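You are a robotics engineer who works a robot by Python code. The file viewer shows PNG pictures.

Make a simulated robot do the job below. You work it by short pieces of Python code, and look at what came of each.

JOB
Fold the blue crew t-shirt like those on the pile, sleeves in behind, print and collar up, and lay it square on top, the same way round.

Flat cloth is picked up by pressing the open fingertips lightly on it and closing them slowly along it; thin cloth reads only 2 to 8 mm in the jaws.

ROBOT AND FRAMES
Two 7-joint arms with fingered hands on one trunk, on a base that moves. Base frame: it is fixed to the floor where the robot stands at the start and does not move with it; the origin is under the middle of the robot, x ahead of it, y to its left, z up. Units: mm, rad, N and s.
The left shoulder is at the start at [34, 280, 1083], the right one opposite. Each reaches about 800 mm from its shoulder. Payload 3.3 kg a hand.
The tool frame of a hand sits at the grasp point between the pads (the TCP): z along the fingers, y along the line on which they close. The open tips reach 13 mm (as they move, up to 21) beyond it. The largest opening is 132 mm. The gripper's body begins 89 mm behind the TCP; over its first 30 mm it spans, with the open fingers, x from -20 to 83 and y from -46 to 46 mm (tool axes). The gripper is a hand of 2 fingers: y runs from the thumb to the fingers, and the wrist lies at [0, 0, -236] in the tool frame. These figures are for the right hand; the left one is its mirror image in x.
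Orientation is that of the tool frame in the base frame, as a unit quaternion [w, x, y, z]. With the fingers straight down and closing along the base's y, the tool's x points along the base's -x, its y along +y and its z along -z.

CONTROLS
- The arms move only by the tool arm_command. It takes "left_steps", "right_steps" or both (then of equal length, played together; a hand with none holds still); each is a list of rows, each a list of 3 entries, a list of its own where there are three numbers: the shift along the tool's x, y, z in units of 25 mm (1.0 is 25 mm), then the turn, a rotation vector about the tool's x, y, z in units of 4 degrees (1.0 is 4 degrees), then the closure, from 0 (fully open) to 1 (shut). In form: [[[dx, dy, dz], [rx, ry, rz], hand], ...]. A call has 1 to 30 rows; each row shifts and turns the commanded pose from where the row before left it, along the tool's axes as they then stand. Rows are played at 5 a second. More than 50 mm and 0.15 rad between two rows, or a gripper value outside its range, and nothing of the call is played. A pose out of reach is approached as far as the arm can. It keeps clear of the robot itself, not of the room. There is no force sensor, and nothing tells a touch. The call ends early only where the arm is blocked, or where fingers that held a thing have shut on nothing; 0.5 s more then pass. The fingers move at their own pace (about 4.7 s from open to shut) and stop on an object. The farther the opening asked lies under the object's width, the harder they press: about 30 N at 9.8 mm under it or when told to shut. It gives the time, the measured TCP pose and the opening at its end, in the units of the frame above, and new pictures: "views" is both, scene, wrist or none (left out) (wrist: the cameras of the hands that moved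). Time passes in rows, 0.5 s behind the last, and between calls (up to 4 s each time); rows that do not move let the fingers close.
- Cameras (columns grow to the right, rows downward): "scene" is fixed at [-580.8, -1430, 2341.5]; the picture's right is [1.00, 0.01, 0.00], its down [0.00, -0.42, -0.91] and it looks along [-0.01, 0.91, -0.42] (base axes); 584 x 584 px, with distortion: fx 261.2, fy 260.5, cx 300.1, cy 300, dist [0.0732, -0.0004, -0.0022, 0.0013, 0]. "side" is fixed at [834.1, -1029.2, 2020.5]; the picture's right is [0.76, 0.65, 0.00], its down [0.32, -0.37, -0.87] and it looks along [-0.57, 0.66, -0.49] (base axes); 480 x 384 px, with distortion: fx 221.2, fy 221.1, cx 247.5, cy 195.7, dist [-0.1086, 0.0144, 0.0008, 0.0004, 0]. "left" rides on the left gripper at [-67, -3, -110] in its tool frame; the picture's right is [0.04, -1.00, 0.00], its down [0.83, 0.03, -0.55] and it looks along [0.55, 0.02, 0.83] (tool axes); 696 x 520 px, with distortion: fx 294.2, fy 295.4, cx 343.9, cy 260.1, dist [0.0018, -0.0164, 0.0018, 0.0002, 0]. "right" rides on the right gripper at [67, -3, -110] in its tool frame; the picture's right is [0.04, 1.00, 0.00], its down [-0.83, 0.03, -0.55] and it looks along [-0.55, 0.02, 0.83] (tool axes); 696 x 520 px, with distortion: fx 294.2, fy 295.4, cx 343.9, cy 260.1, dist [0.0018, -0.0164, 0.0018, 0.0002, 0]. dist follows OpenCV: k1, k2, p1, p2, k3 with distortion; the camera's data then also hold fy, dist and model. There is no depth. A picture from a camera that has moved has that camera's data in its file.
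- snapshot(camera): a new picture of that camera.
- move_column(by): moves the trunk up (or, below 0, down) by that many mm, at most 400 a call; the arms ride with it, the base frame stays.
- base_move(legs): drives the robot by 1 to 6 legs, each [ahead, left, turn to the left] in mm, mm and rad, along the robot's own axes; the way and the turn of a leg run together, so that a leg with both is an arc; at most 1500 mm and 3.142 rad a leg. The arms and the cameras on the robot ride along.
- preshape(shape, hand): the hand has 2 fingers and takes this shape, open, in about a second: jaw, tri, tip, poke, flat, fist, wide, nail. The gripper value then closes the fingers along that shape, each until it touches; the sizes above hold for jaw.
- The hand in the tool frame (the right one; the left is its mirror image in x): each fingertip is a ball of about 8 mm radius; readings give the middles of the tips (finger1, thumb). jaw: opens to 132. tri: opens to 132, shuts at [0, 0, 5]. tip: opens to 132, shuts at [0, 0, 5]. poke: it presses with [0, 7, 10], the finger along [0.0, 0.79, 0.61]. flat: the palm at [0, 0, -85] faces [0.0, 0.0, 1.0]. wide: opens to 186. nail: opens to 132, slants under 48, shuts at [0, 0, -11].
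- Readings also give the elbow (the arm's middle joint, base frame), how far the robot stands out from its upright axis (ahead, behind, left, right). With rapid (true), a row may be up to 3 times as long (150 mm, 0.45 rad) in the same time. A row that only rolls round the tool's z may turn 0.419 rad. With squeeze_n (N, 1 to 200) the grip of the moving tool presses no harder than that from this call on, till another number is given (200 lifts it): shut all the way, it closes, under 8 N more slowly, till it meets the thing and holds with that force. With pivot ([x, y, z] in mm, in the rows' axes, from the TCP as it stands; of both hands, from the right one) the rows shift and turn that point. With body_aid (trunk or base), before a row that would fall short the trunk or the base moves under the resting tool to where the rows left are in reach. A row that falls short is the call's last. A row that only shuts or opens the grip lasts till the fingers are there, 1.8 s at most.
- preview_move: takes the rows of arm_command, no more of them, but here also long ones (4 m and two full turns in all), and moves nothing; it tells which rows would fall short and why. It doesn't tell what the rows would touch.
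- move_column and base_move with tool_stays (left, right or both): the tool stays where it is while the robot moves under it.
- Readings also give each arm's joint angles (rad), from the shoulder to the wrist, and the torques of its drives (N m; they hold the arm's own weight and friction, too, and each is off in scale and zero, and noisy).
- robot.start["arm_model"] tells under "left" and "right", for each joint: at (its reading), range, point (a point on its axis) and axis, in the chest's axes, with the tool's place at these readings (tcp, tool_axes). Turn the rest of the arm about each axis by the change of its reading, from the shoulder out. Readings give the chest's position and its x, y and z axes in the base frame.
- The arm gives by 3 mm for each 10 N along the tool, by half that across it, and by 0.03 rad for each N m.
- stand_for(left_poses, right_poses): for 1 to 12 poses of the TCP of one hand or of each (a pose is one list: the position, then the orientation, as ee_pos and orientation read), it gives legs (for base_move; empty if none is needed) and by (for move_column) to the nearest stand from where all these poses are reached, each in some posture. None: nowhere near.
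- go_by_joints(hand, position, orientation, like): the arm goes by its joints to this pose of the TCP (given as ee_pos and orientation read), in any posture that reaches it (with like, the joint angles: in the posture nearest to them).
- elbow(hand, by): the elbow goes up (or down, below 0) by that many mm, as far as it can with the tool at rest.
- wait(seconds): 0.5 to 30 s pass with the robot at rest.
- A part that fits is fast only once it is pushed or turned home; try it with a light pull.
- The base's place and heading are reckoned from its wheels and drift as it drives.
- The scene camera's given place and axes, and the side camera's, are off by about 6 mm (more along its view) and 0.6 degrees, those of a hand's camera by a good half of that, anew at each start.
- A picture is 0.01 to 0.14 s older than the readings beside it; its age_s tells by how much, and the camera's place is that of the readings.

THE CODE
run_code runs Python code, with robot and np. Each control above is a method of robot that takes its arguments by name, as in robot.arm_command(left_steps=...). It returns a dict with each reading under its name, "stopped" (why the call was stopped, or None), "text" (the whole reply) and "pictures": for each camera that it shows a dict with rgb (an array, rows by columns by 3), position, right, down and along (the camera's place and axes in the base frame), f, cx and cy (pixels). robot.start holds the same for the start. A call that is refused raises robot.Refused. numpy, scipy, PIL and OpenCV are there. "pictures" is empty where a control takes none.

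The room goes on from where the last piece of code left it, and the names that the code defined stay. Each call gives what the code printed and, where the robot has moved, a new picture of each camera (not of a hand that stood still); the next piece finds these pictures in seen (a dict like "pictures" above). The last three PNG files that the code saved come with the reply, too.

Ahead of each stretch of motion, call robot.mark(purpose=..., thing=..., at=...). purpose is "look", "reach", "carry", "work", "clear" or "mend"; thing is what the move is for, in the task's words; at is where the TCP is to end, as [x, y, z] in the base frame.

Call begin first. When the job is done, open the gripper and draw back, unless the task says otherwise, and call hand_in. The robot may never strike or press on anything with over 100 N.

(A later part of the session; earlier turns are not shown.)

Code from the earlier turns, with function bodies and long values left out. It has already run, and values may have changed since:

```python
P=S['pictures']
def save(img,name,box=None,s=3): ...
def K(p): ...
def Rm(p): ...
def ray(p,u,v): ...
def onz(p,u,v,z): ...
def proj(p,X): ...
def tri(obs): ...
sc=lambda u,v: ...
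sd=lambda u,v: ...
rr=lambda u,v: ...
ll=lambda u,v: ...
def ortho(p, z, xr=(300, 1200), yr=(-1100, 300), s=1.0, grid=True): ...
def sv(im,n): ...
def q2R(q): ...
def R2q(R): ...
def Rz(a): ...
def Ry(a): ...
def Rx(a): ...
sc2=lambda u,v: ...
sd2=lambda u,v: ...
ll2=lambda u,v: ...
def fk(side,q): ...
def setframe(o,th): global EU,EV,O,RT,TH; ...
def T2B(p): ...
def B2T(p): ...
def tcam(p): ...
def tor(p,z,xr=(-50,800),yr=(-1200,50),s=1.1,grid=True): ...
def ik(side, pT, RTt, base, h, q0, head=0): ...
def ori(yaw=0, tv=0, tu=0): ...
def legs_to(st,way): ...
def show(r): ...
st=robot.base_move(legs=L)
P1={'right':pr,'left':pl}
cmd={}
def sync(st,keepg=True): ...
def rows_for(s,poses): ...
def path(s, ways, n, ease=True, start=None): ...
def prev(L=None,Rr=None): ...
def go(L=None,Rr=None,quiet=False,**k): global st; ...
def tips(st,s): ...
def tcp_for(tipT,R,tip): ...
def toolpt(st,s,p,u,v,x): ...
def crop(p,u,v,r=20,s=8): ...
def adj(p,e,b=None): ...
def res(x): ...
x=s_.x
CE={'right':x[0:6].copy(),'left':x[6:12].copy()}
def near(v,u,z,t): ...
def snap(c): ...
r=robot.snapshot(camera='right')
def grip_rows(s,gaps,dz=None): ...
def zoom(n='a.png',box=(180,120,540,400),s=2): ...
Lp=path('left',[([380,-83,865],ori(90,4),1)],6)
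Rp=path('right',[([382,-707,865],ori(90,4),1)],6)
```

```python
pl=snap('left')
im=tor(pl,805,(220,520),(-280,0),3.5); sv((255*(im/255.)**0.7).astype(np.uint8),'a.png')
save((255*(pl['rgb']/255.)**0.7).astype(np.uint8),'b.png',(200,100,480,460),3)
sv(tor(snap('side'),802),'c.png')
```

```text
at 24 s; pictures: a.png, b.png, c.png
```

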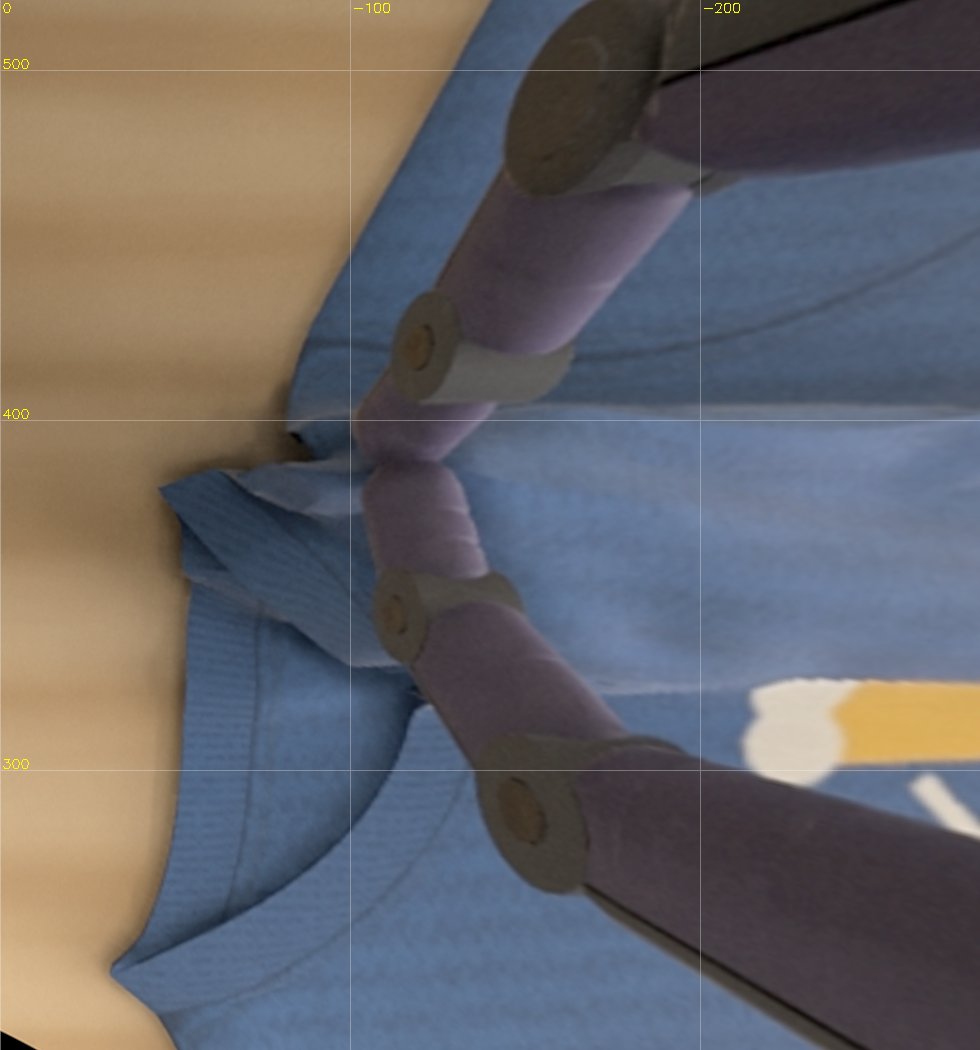

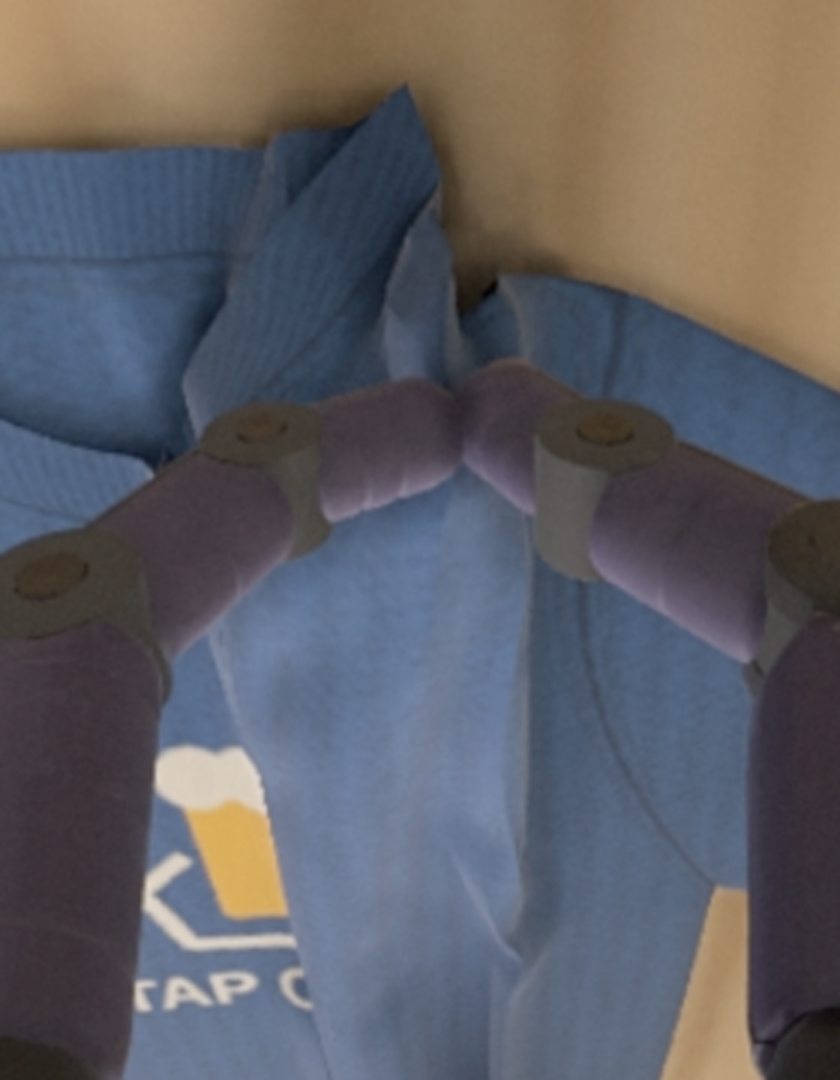

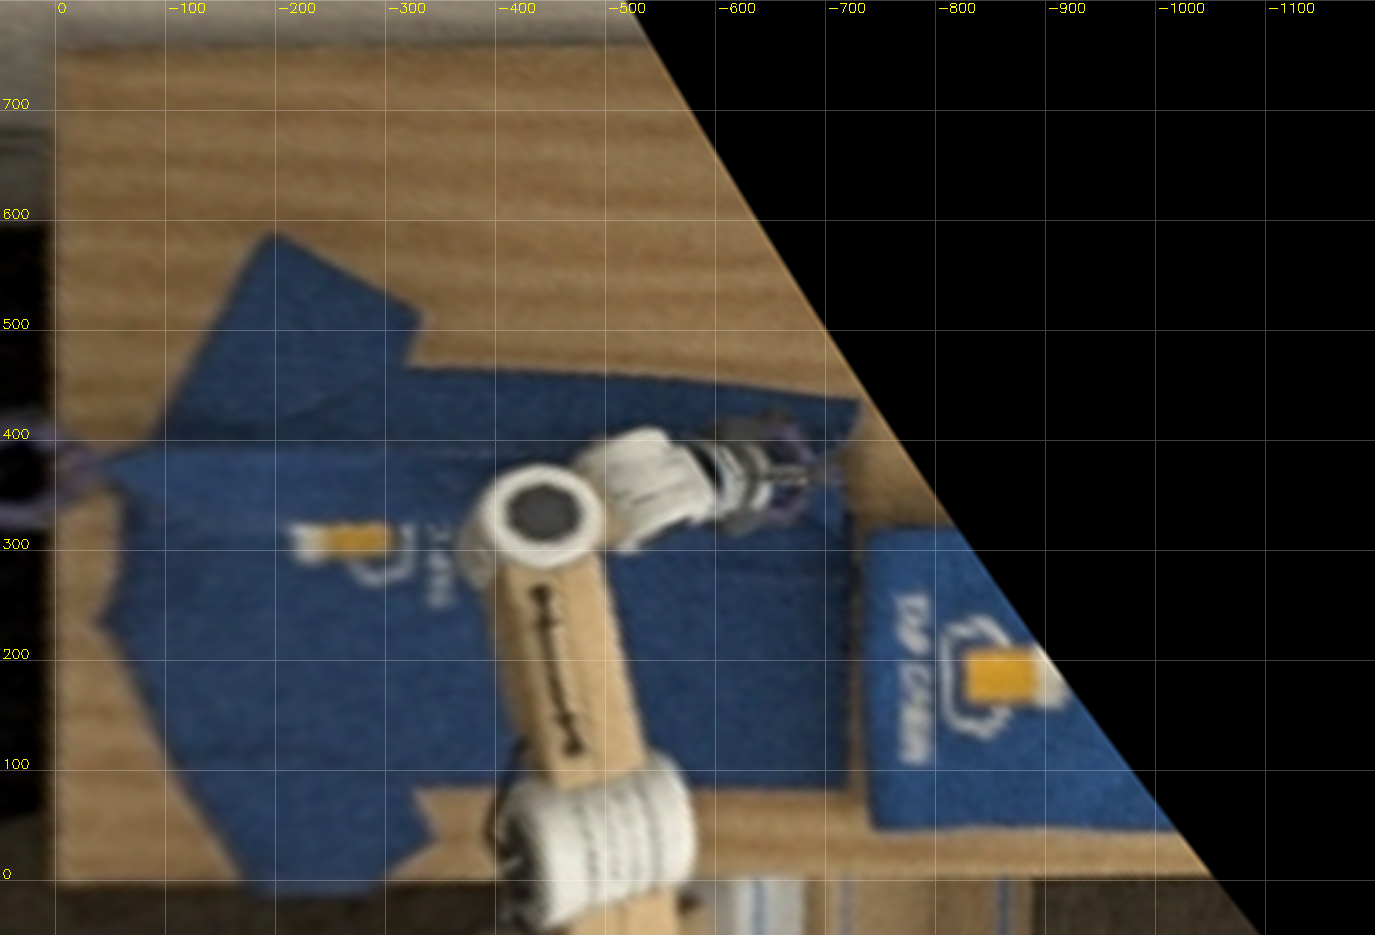

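```python
def avg(c,n=4):
    ps=[snap(c) for _ in range(n)]; p=dict(ps[0]); p['rgb']=np.mean([q['rgb'] for q in ps],0).astype(np.uint8); return p
ps=avg('side',6);pc=avg('scene',6)
def gam(im,g=0.7): return (255*(im/255.)**g).astype(np.uint8)
save(gam(ps['rgb']),'a.png',(310,245,400,315),12); save(gam(pc['rgb']),'b.png',(445,365,535,435),12)
t=T2B([384,-82,863]);print((proj(ps,t)[0]-[310,245])*12,(proj(pc,t)[0]-[445,365])*12)
t=T2B([384,-82,803]);print((proj(ps,t)[0]-[310,245])*12,(proj(pc,t)[0]-[445,365])*12)
```

```text
[519.78273703 405.4139069 ] [402.75108156 308.76047734]
[492.08063366 477.17706954] [377.13821912 381.403825  ]
at 24 s; pictures: a.png, b.png
```

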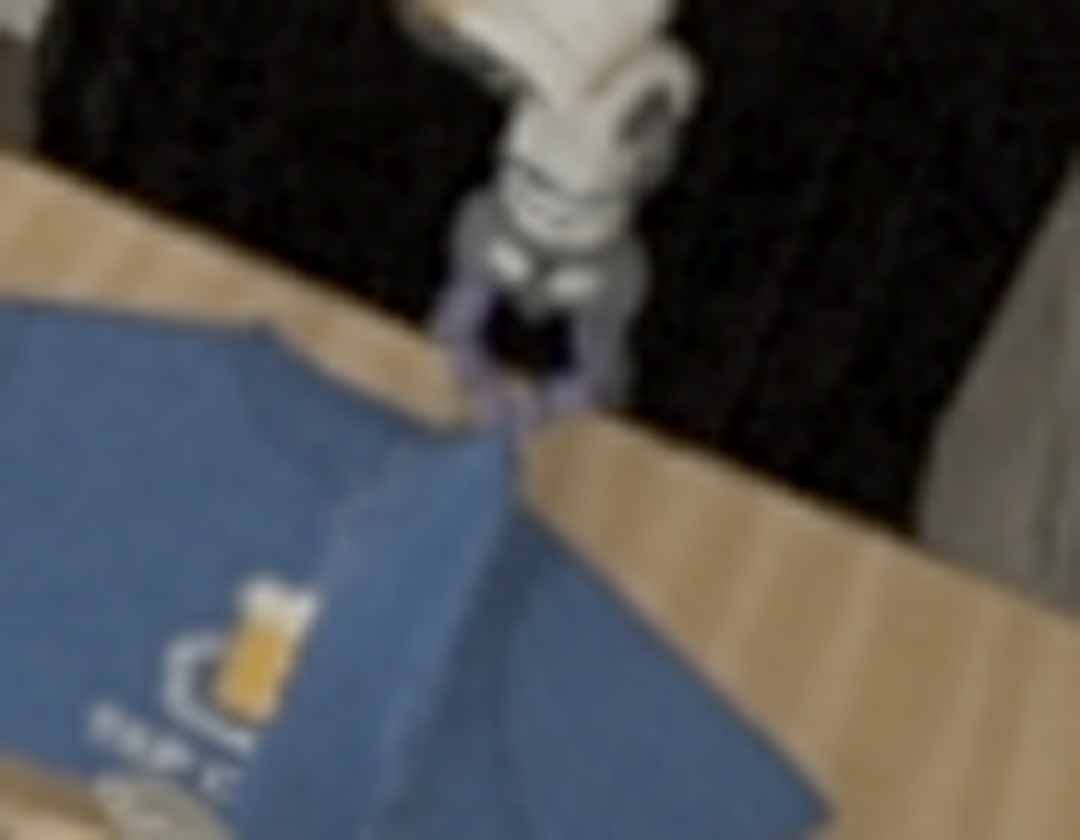

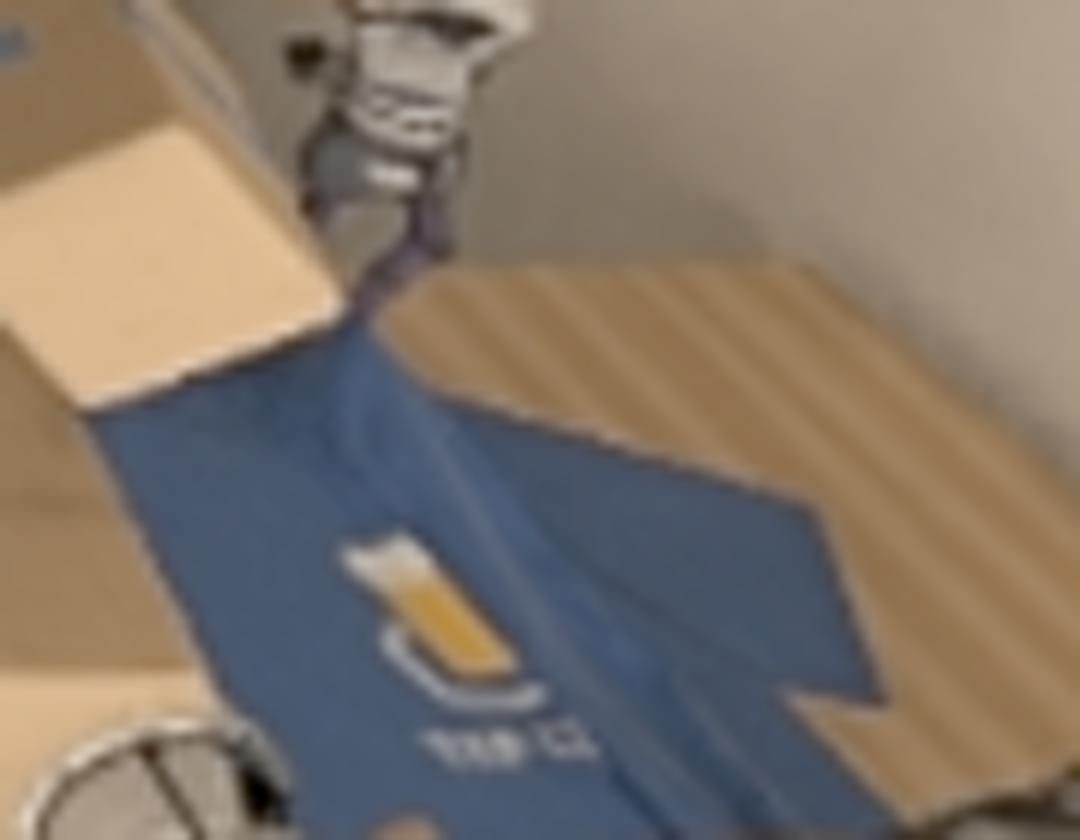

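```python
Lp=path('left',[([430,-83,960],ori(90,20),1),([530,-83,1085],ori(90,48),1)],14); Rp=path('right',[([430,-707,960],ori(90,20),1),([530,-707,1085],ori(90,48),1)],14)
r=robot.preview_move(left_steps=rows_for('left',Lp),right_steps=rows_for('right',Rp))['text'];print(r)
if r.startswith('every row'):
    go(Lp,Rp,views='wrist')
    save(gam(avg('side')['rgb']),'a.png',(220,200,440,384),5); save(gam(avg('scene')['rgb']),'b.png',(400,300,584,584),4)
```

```text
every row is in reach
left fingertips at the last pose, as now bent (base frame): [[886.0, 156.0, 1081.0], [897.0, 157.0, 1090.0]]
right fingertips at the last pose, as now bent (base frame): [[933.0, -467.0, 1078.0], [944.0, -466.0, 1089.0]]
t 28.0 stopped None base [-167.7 -394.6] -0.06 chest [234.4, -208.2, 1083.8] [0.9946, 0.0729, -0.0733]
left [ 530.5  -81.2 1084.6] w 9.2 [[0.1, 1.8, -1.5], [0.2, -10.5, 3.9]] q [2.239, 0.349, -2.059, 0.819, -0.988, 0.202, -0.981] tq [14.36, -0.47, 4.52, -2.55, 1.04, -0.36, -0.08]
right [ 530.9 -706.7 1084.6] w 9.5 [[0.2, 5.6, 1.8], [0.8, -10.1, 3.2]] q [2.243, 0.319, -2.089, 0.806, -0.979, 0.216, -0.955] tq [11.92, -1.69, 2.68, -4.29, 0.79, -0.47, -0.02]
  err left [ 0.5  1.8 -0.4] [-0.32  0.18 -0.19]
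  err right [ 0.9  0.3 -0.4] [-0.1   0.32 -0.27]
at 29 s; pictures: scene, right, left, side, a.png, b.png
```

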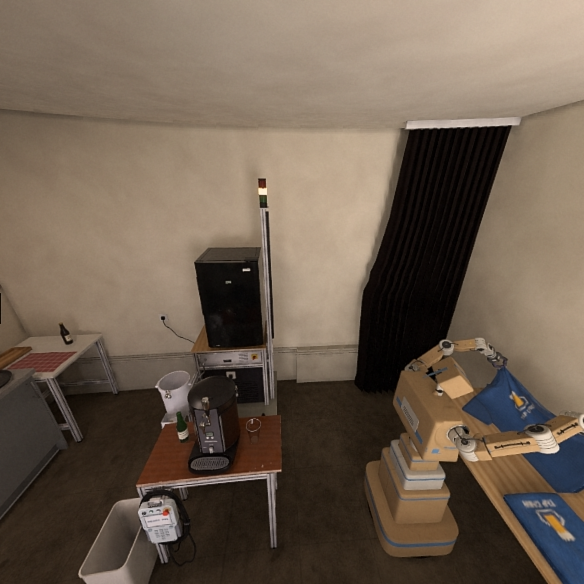

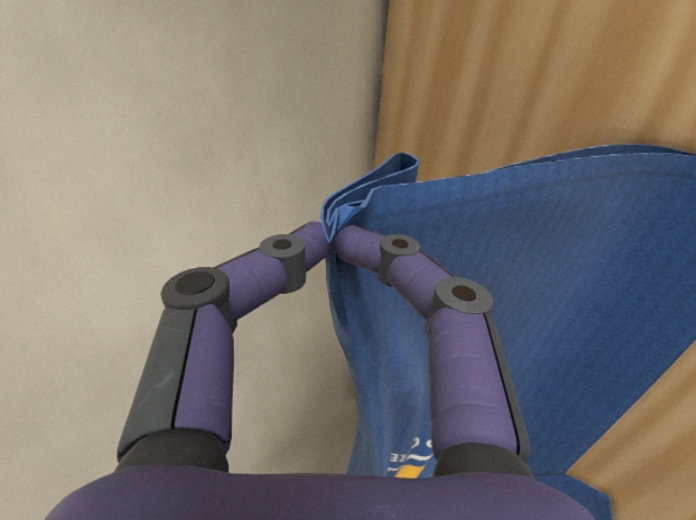

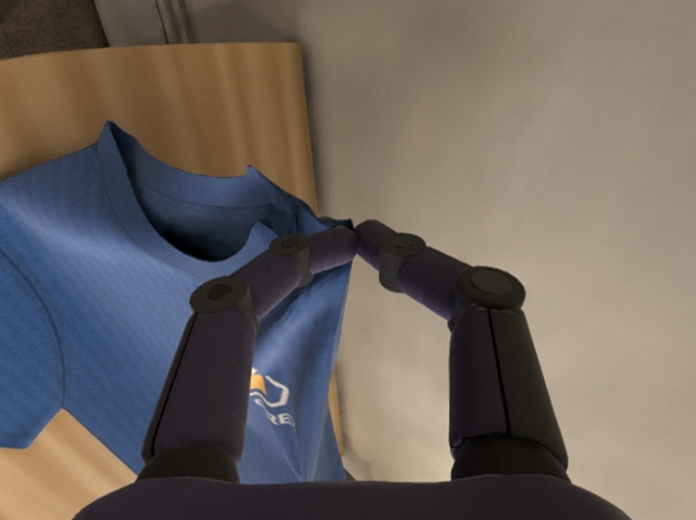

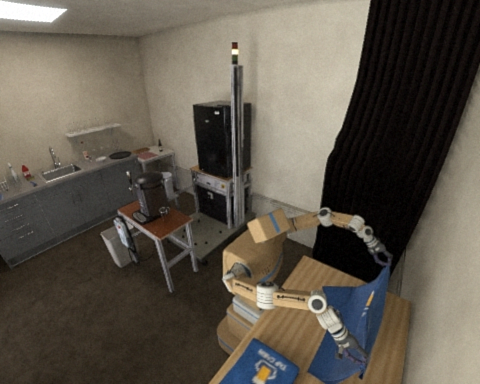

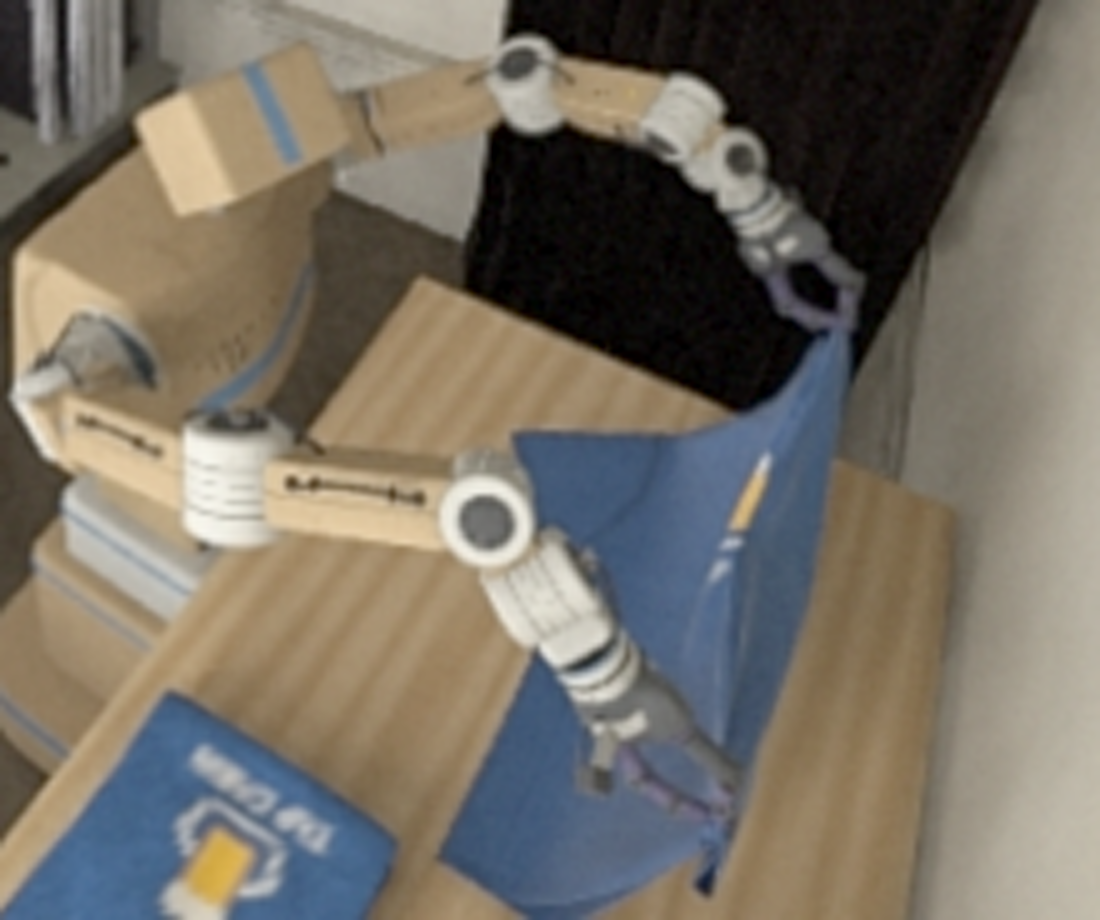

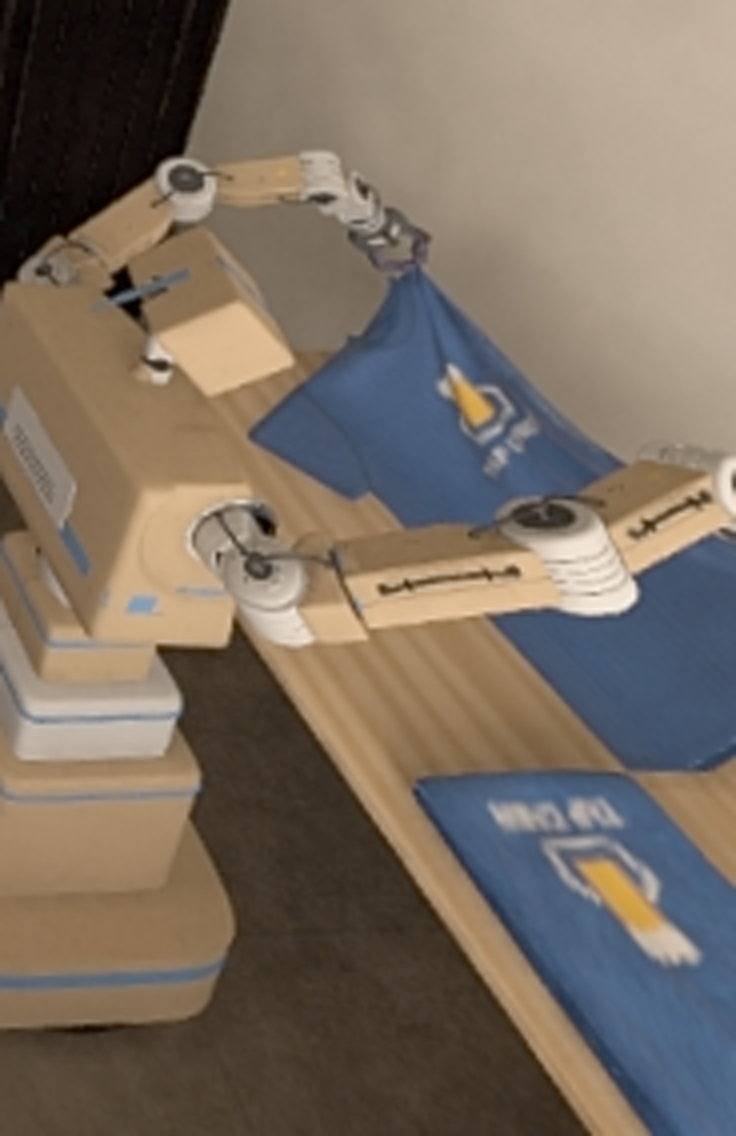

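```python
st0=st
st=robot.move_column(by=270); show(st)
for s in ['left','right']:
    p,R,g=cmd[s]; cmd[s]=(p+[0,0,270],R,g); print(B2T(st[s+'_ee_pos'])-cmd[s][0])
save(gam(avg('side')['rgb']),'a.png',(220,160,450,384),5); save(gam(avg('scene')['rgb']),'b.png',(380,270,584,584),4)
```

```text
t 32.7 stopped None base [-167.7 -394.6] -0.06 chest [222.1, -209.1, 1353.0] [0.9973, 0.0731, -0.0079]
left [ 532.7  -81.5 1354.4] w 9.5 [[0.1, 1.8, -1.5], [0.2, -10.5, 3.9]] q [2.105, 0.257, -2.011, 0.581, -1.023, 0.236, -1.108] tq [15.52, -0.11, 3.3, -1.77, 1.07, -0.34, -0.09]
right [ 533.3 -706.5 1354.6] w 9.5 [[0.2, 5.6, 1.8], [0.8, -10.1, 3.2]] q [2.11, 0.22, -2.073, 0.559, -1.0, 0.284, -1.07] tq [12.81, -0.79, 2.08, -3.52, 0.77, -0.47, 0.0]
[ 2.69095083  1.53018406 -0.6       ]
[ 3.33050211  0.52291932 -0.4       ]
at 33 s; pictures: scene, right, left, side, a.png, b.png
```

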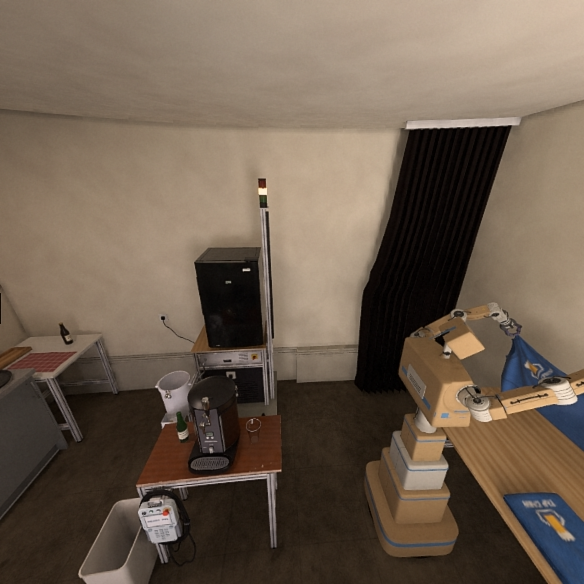

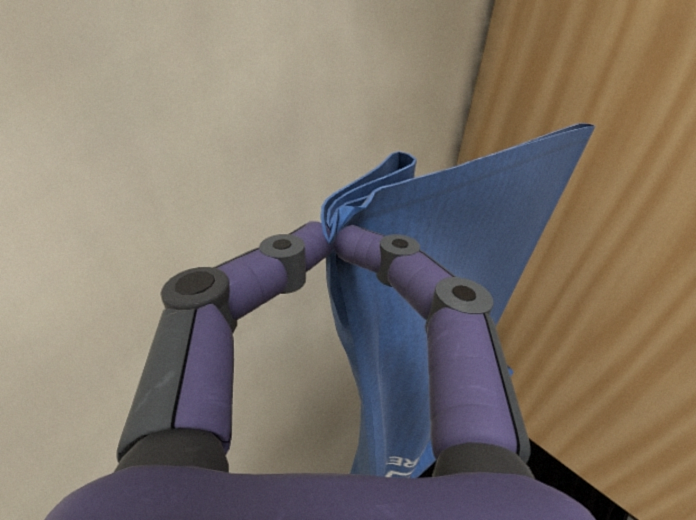

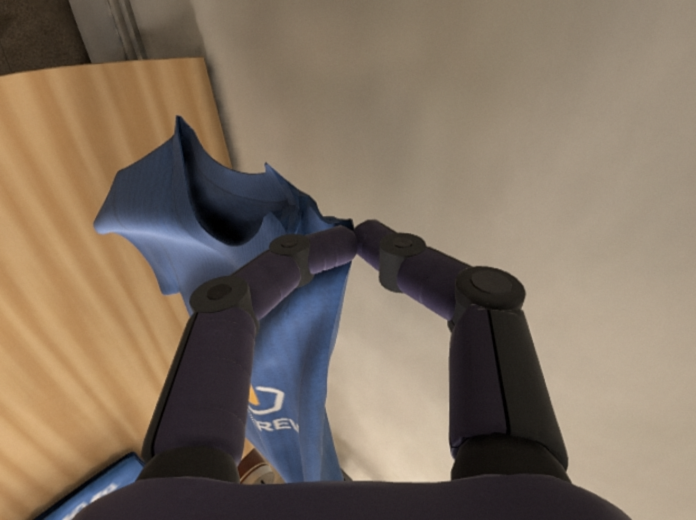

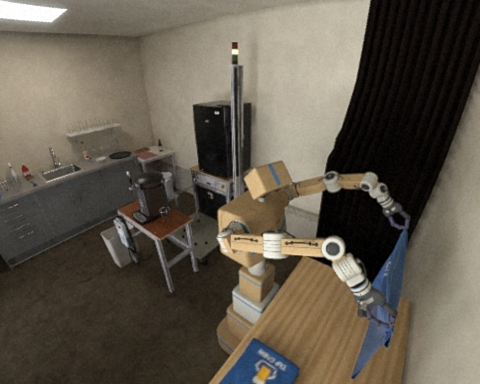

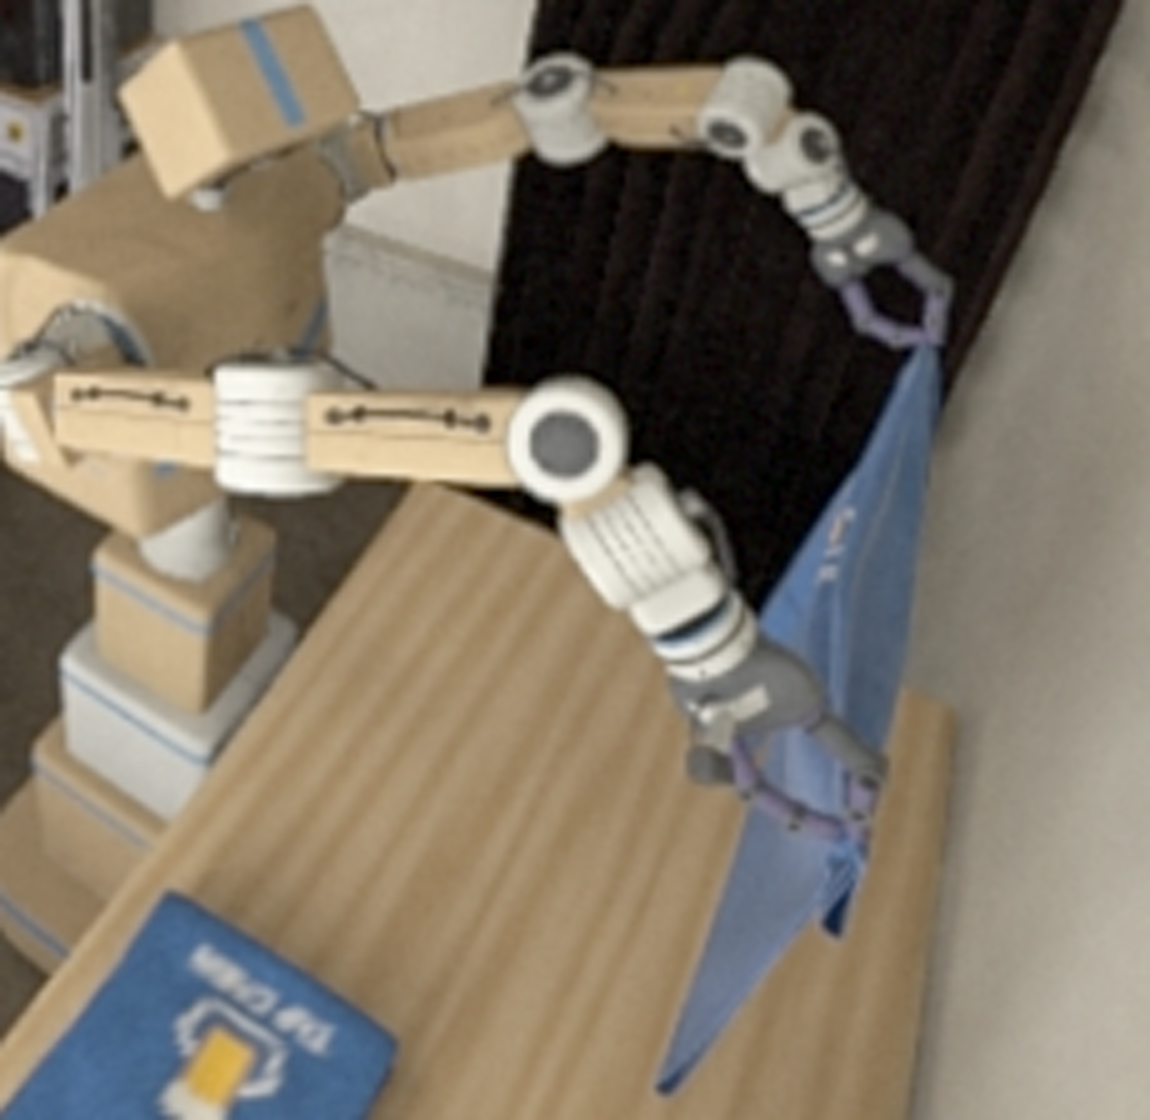

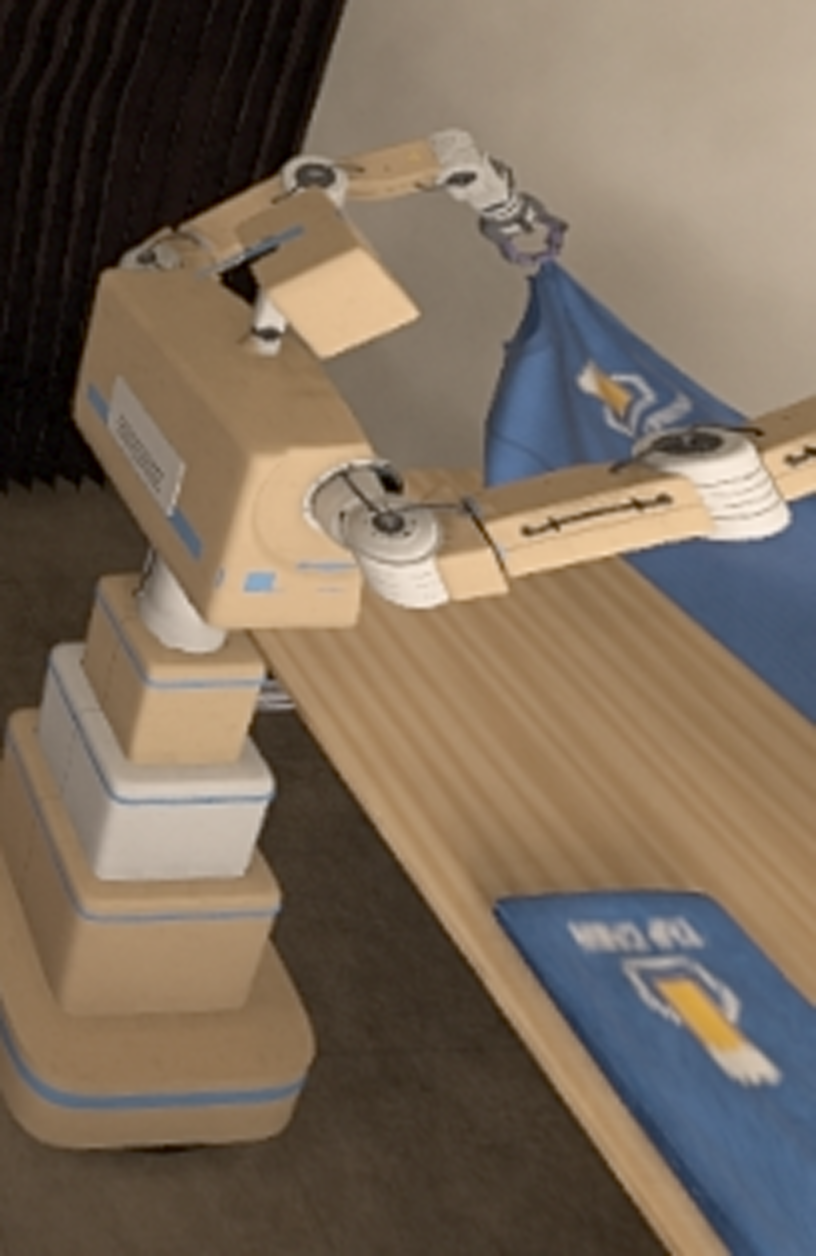

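```python
pl=snap('left');pr=snap('right');ps=avg('side');pc=avg('scene')
print('sleeve tip',B2T(tri([(pl,94,228),(pr,512,371)])[0]),tri([(pl,94,228),(pr,512,371)])[1])
for z in [802,830,860,900]: print(z,B2T(onz(pl,94,228,z)).round(),B2T(onz(pl,163,294,z)).round(),B2T(onz(pl,119,172,z)).round())
print('hem corner',B2T(tri([(pr,593,126),(ps,352.5,378)])[0]),tri([(pr,593,126),(ps,352.5,378)])[1])
save(gam(pl['rgb']),'a.png',(60,90,400,480),3)
R1=adj(P1['right'],CE['right']);R0c=adj(P['right'],CE['right'],x[12:15])
sv(np.vstack([tor(R1,828,(0,400),(-1150,-700),1.5),tor(R0c,828,(0,400),(-1150,-700),1.5)]),'b.png')
```

```text
sleeve tip [ 486.48347045 -211.87230348  851.        ] [[1.1, -0.4], [0.8, 0.4]]
802 [ 488. -228.  802.] [ 537. -408.  802.] [ 558. -150.  802.]
830 [ 486. -219.  830.] [ 533. -391.  830.] [ 554. -144.  830.]
860 [ 484. -209.  860.] [ 529. -372.  860.] [ 549. -138.  860.]
900 [ 482. -195.  900.] [ 524. -347.  900.] [ 542. -130.  900.]
hem corner [ 528.27329875 -727.05582442  972.7       ] [[-0.5, -0.0], [-0.1, -0.1]]
at 33 s; pictures: a.png, b.png
```

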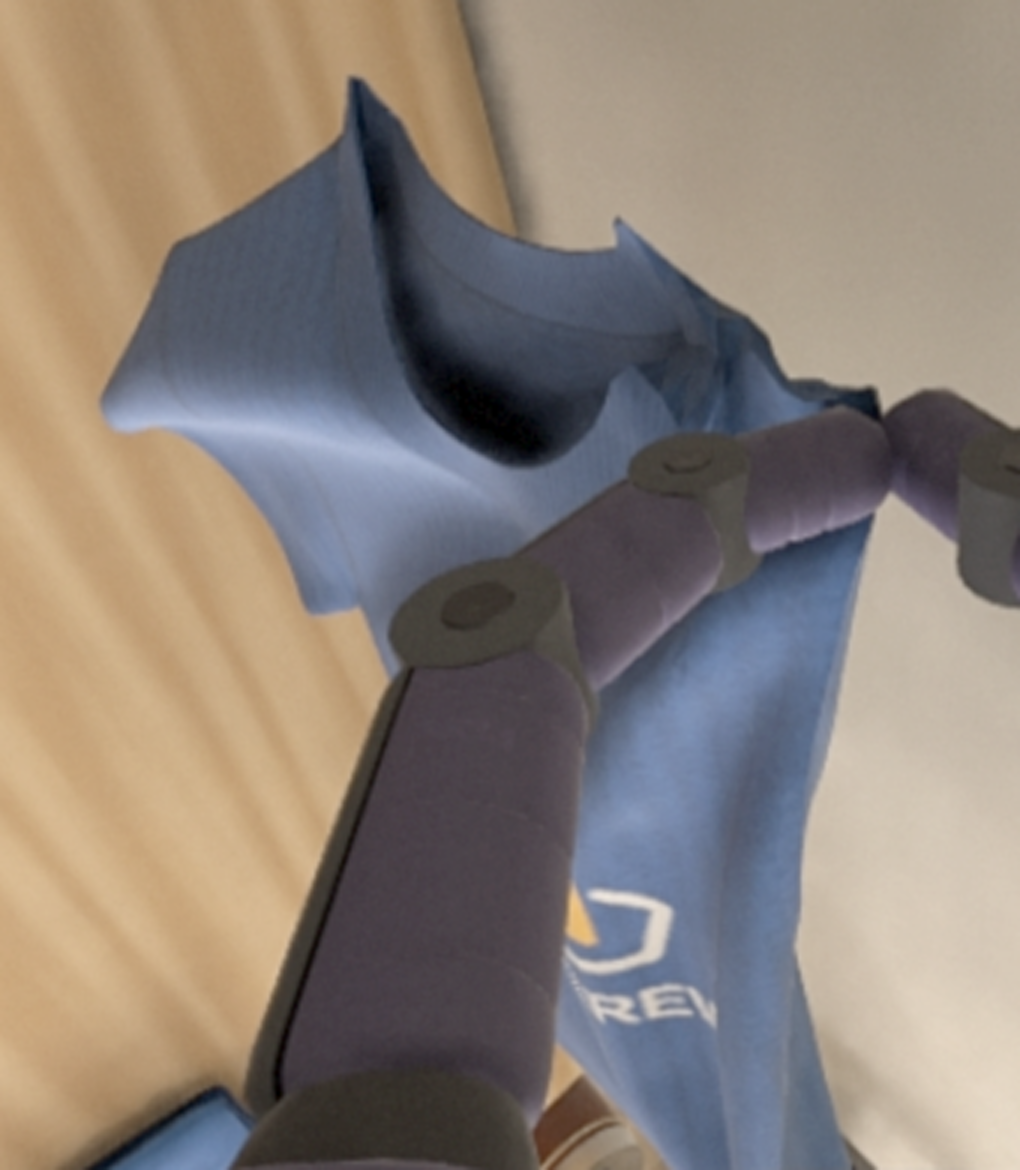

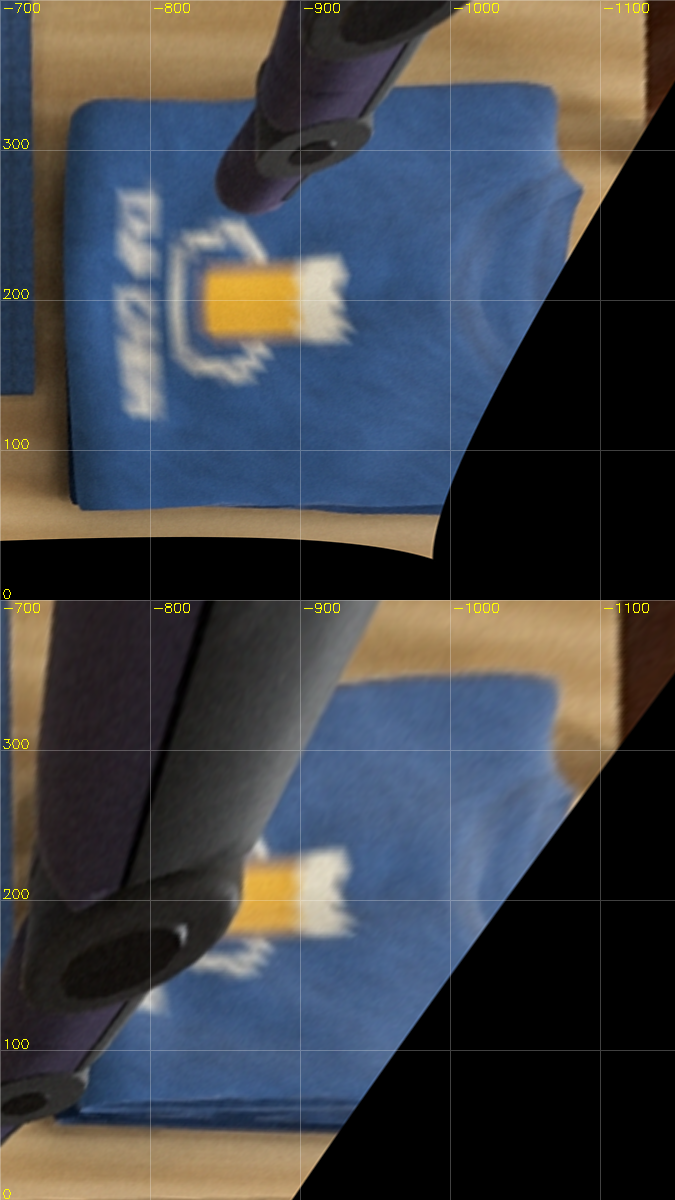

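```python
def base_to(way,**k):
    global st
    old=st; L=legs_to(st,way); print(L)
    st=robot.base_move(legs=L,**k); show(st)
    # carry commanded poses along with the base
    a=np.array(old['robot x, y, heading']);b=np.array(st['robot x, y, heading']); Rd=Rz(np.degrees(b[2]-a[2]))
    for s in ['left','right']:
        if k.get('tool_stays') in (s,'both'): continue
        p,R,g=cmd[s]; pb=Rd@(T2B(p)-[a[0],a[1],0])+[b[0],b[1],0]; cmd[s]=(B2T(pb),Rd@R,g)
    for s in ['left','right']: print('  err',s,(B2T(st[s+'_ee_pos'])-cmd[s][0]).round(1))
robot.mark(purpose='carry',thing='blue crew t-shirt: hem half over the pile',at=T2B([533,-1058,1354]).tolist())
base_to([(-163,-746,0)])
```

```text
[[4.84585105793691, -351.35771251413456, 0.0010491578357561676]]
t 35.8 stopped None base [-167.1 -743.2] -0.06 chest [253.5, -558.4, 1353.1] [0.997, 0.0775, -0.0077]
left [ 536.3 -429.2 1355.4] w 9.5 [[0.1, 1.8, -1.5], [0.2, -10.5, 3.9]] q [2.107, 0.255, -2.011, 0.581, -1.023, 0.236, -1.108] tq [14.96, -0.13, 2.7, -2.38, 1.18, -0.33, -0.07]
right [  539.8 -1054.2  1355.1] w 9.5 [[0.2, 5.6, 1.8], [0.8, -10.1, 3.2]] q [2.11, 0.22, -2.073, 0.559, -1.0, 0.284, -1.072] tq [12.49, -0.92, 1.93, -3.91, 0.88, -0.41, -0.01]
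  err left [5.8 2.3 0.4]
  err right [9.2 1.3 0.1]
at 36 s; pictures: scene, right, left, side
```

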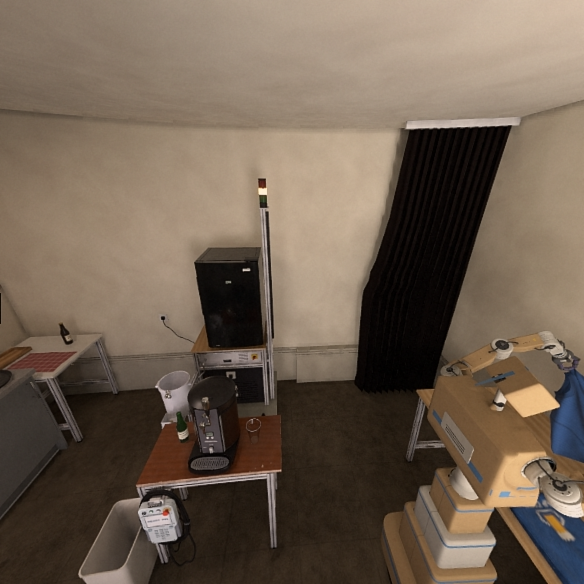

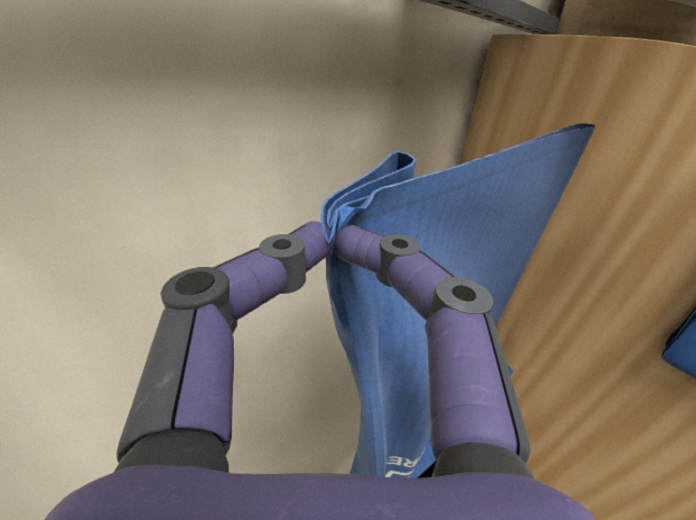

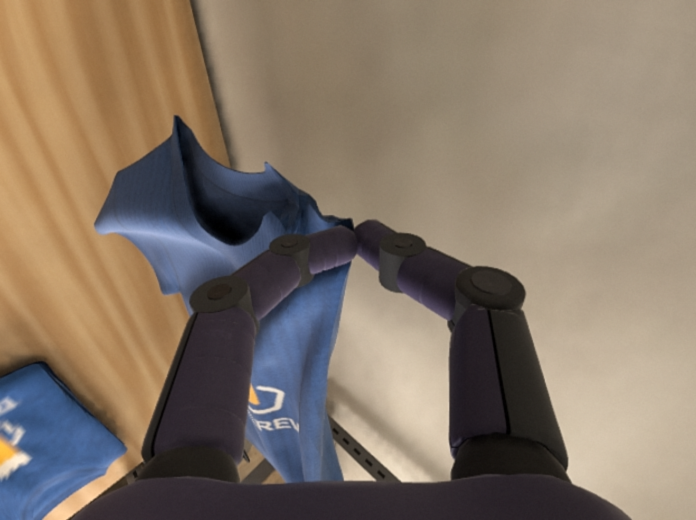

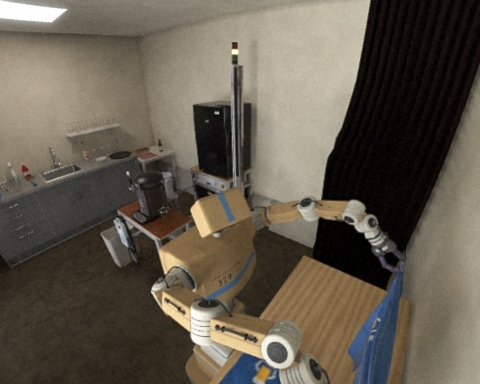

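```python
sync(st)
for s,d in [('left',[0.5,1.2,-0.4]),('right',[0.6,0.2,-0.4])]:
    p,R,g=cmd[s]; cmd[s]=(p-d,R,g)
print(st['stands out'],B2T(st['right_elbow']))
pl2=snap('left');pr2=snap('right')
sv(tor(pl2,830,(0,800),(-1400,-600),1.2),'a.png')
save(gam(pl2['rgb']),'b.png',(0,330,460,520),3)
save(gam(pl['rgb']),'c.png',(0,330,460,520),3)
print('table far right corner',B2T(onz(pr2,492,35,800)),B2T(onz(R1,102,390,800)))
```

```text
[720.0, 310.0, 410.0, 400.0] [  113.4291527  -1065.50402501  1490.        ]
table far right corner [  767.48407735 -1173.59291204   800.        ] [  701.85009876 -1158.72256248   800.        ]
at 37 s; pictures: a.png, b.png, c.png
```

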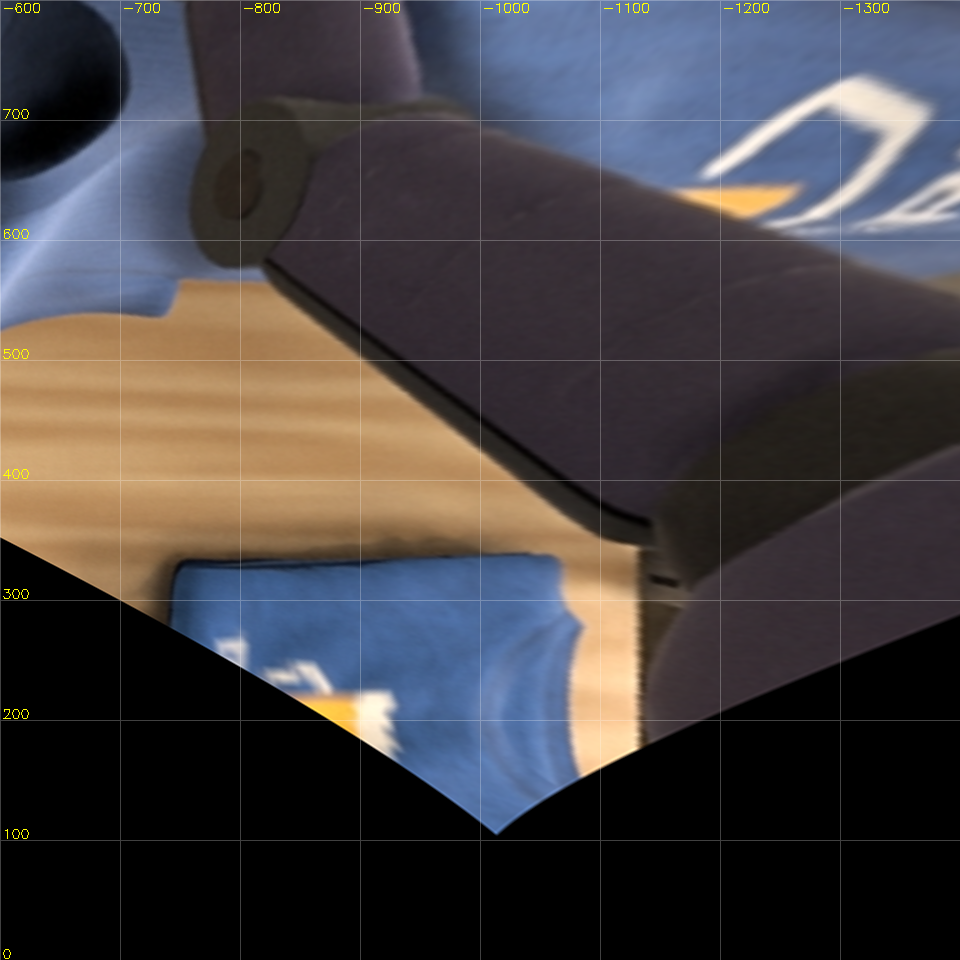

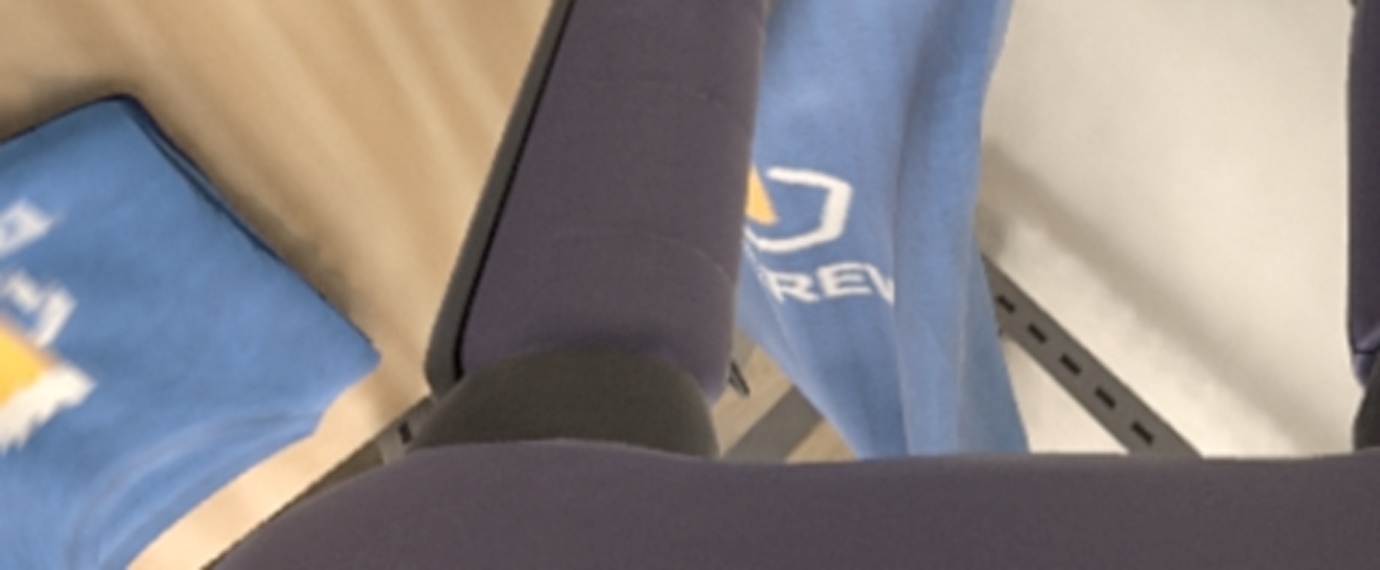

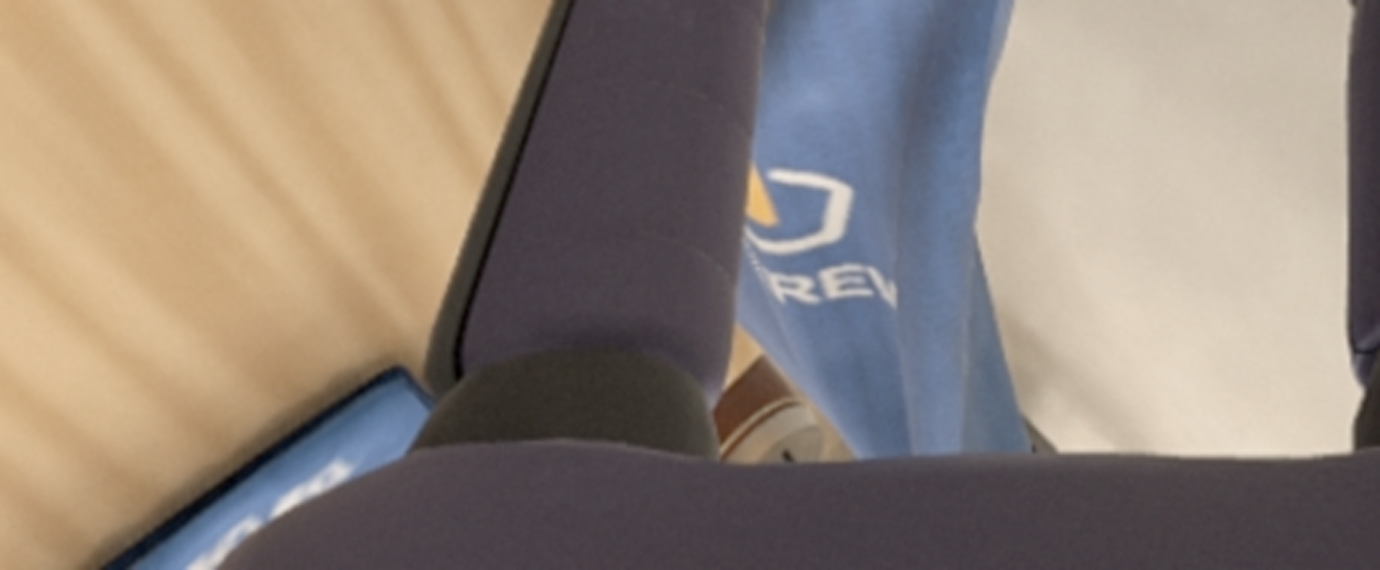

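```python
def hline(p,u,v):
    q=tcam(p); d=ray(q,u,v); return q['position'][:2],d[:2]/np.linalg.norm(d[:2])
def hx(obs):
    A=np.zeros((2,2));b=np.zeros(2)
    for o in obs:
        c,d=hline(*o);M=np.eye(2)-np.outer(d,d);A+=M;b+=M@c
    return np.linalg.solve(A,b)
f=hx([(R1,60,445),(R1,30,495),(R0c,70,472),(pl2,357,453),(pl2,381,474),(pr2,490,10),(pr2,535,20)]);print('far upright',f)
c,d=hline(pl2,135,474);print('near upright',c+d*(f[1]-c[1])/d[1])
```

```text
far upright [  725.29736218 -1192.21032782]
near upright [  309.76779002 -1192.21032782]
at 37 s; pictures: none, as the robot has not moved
```

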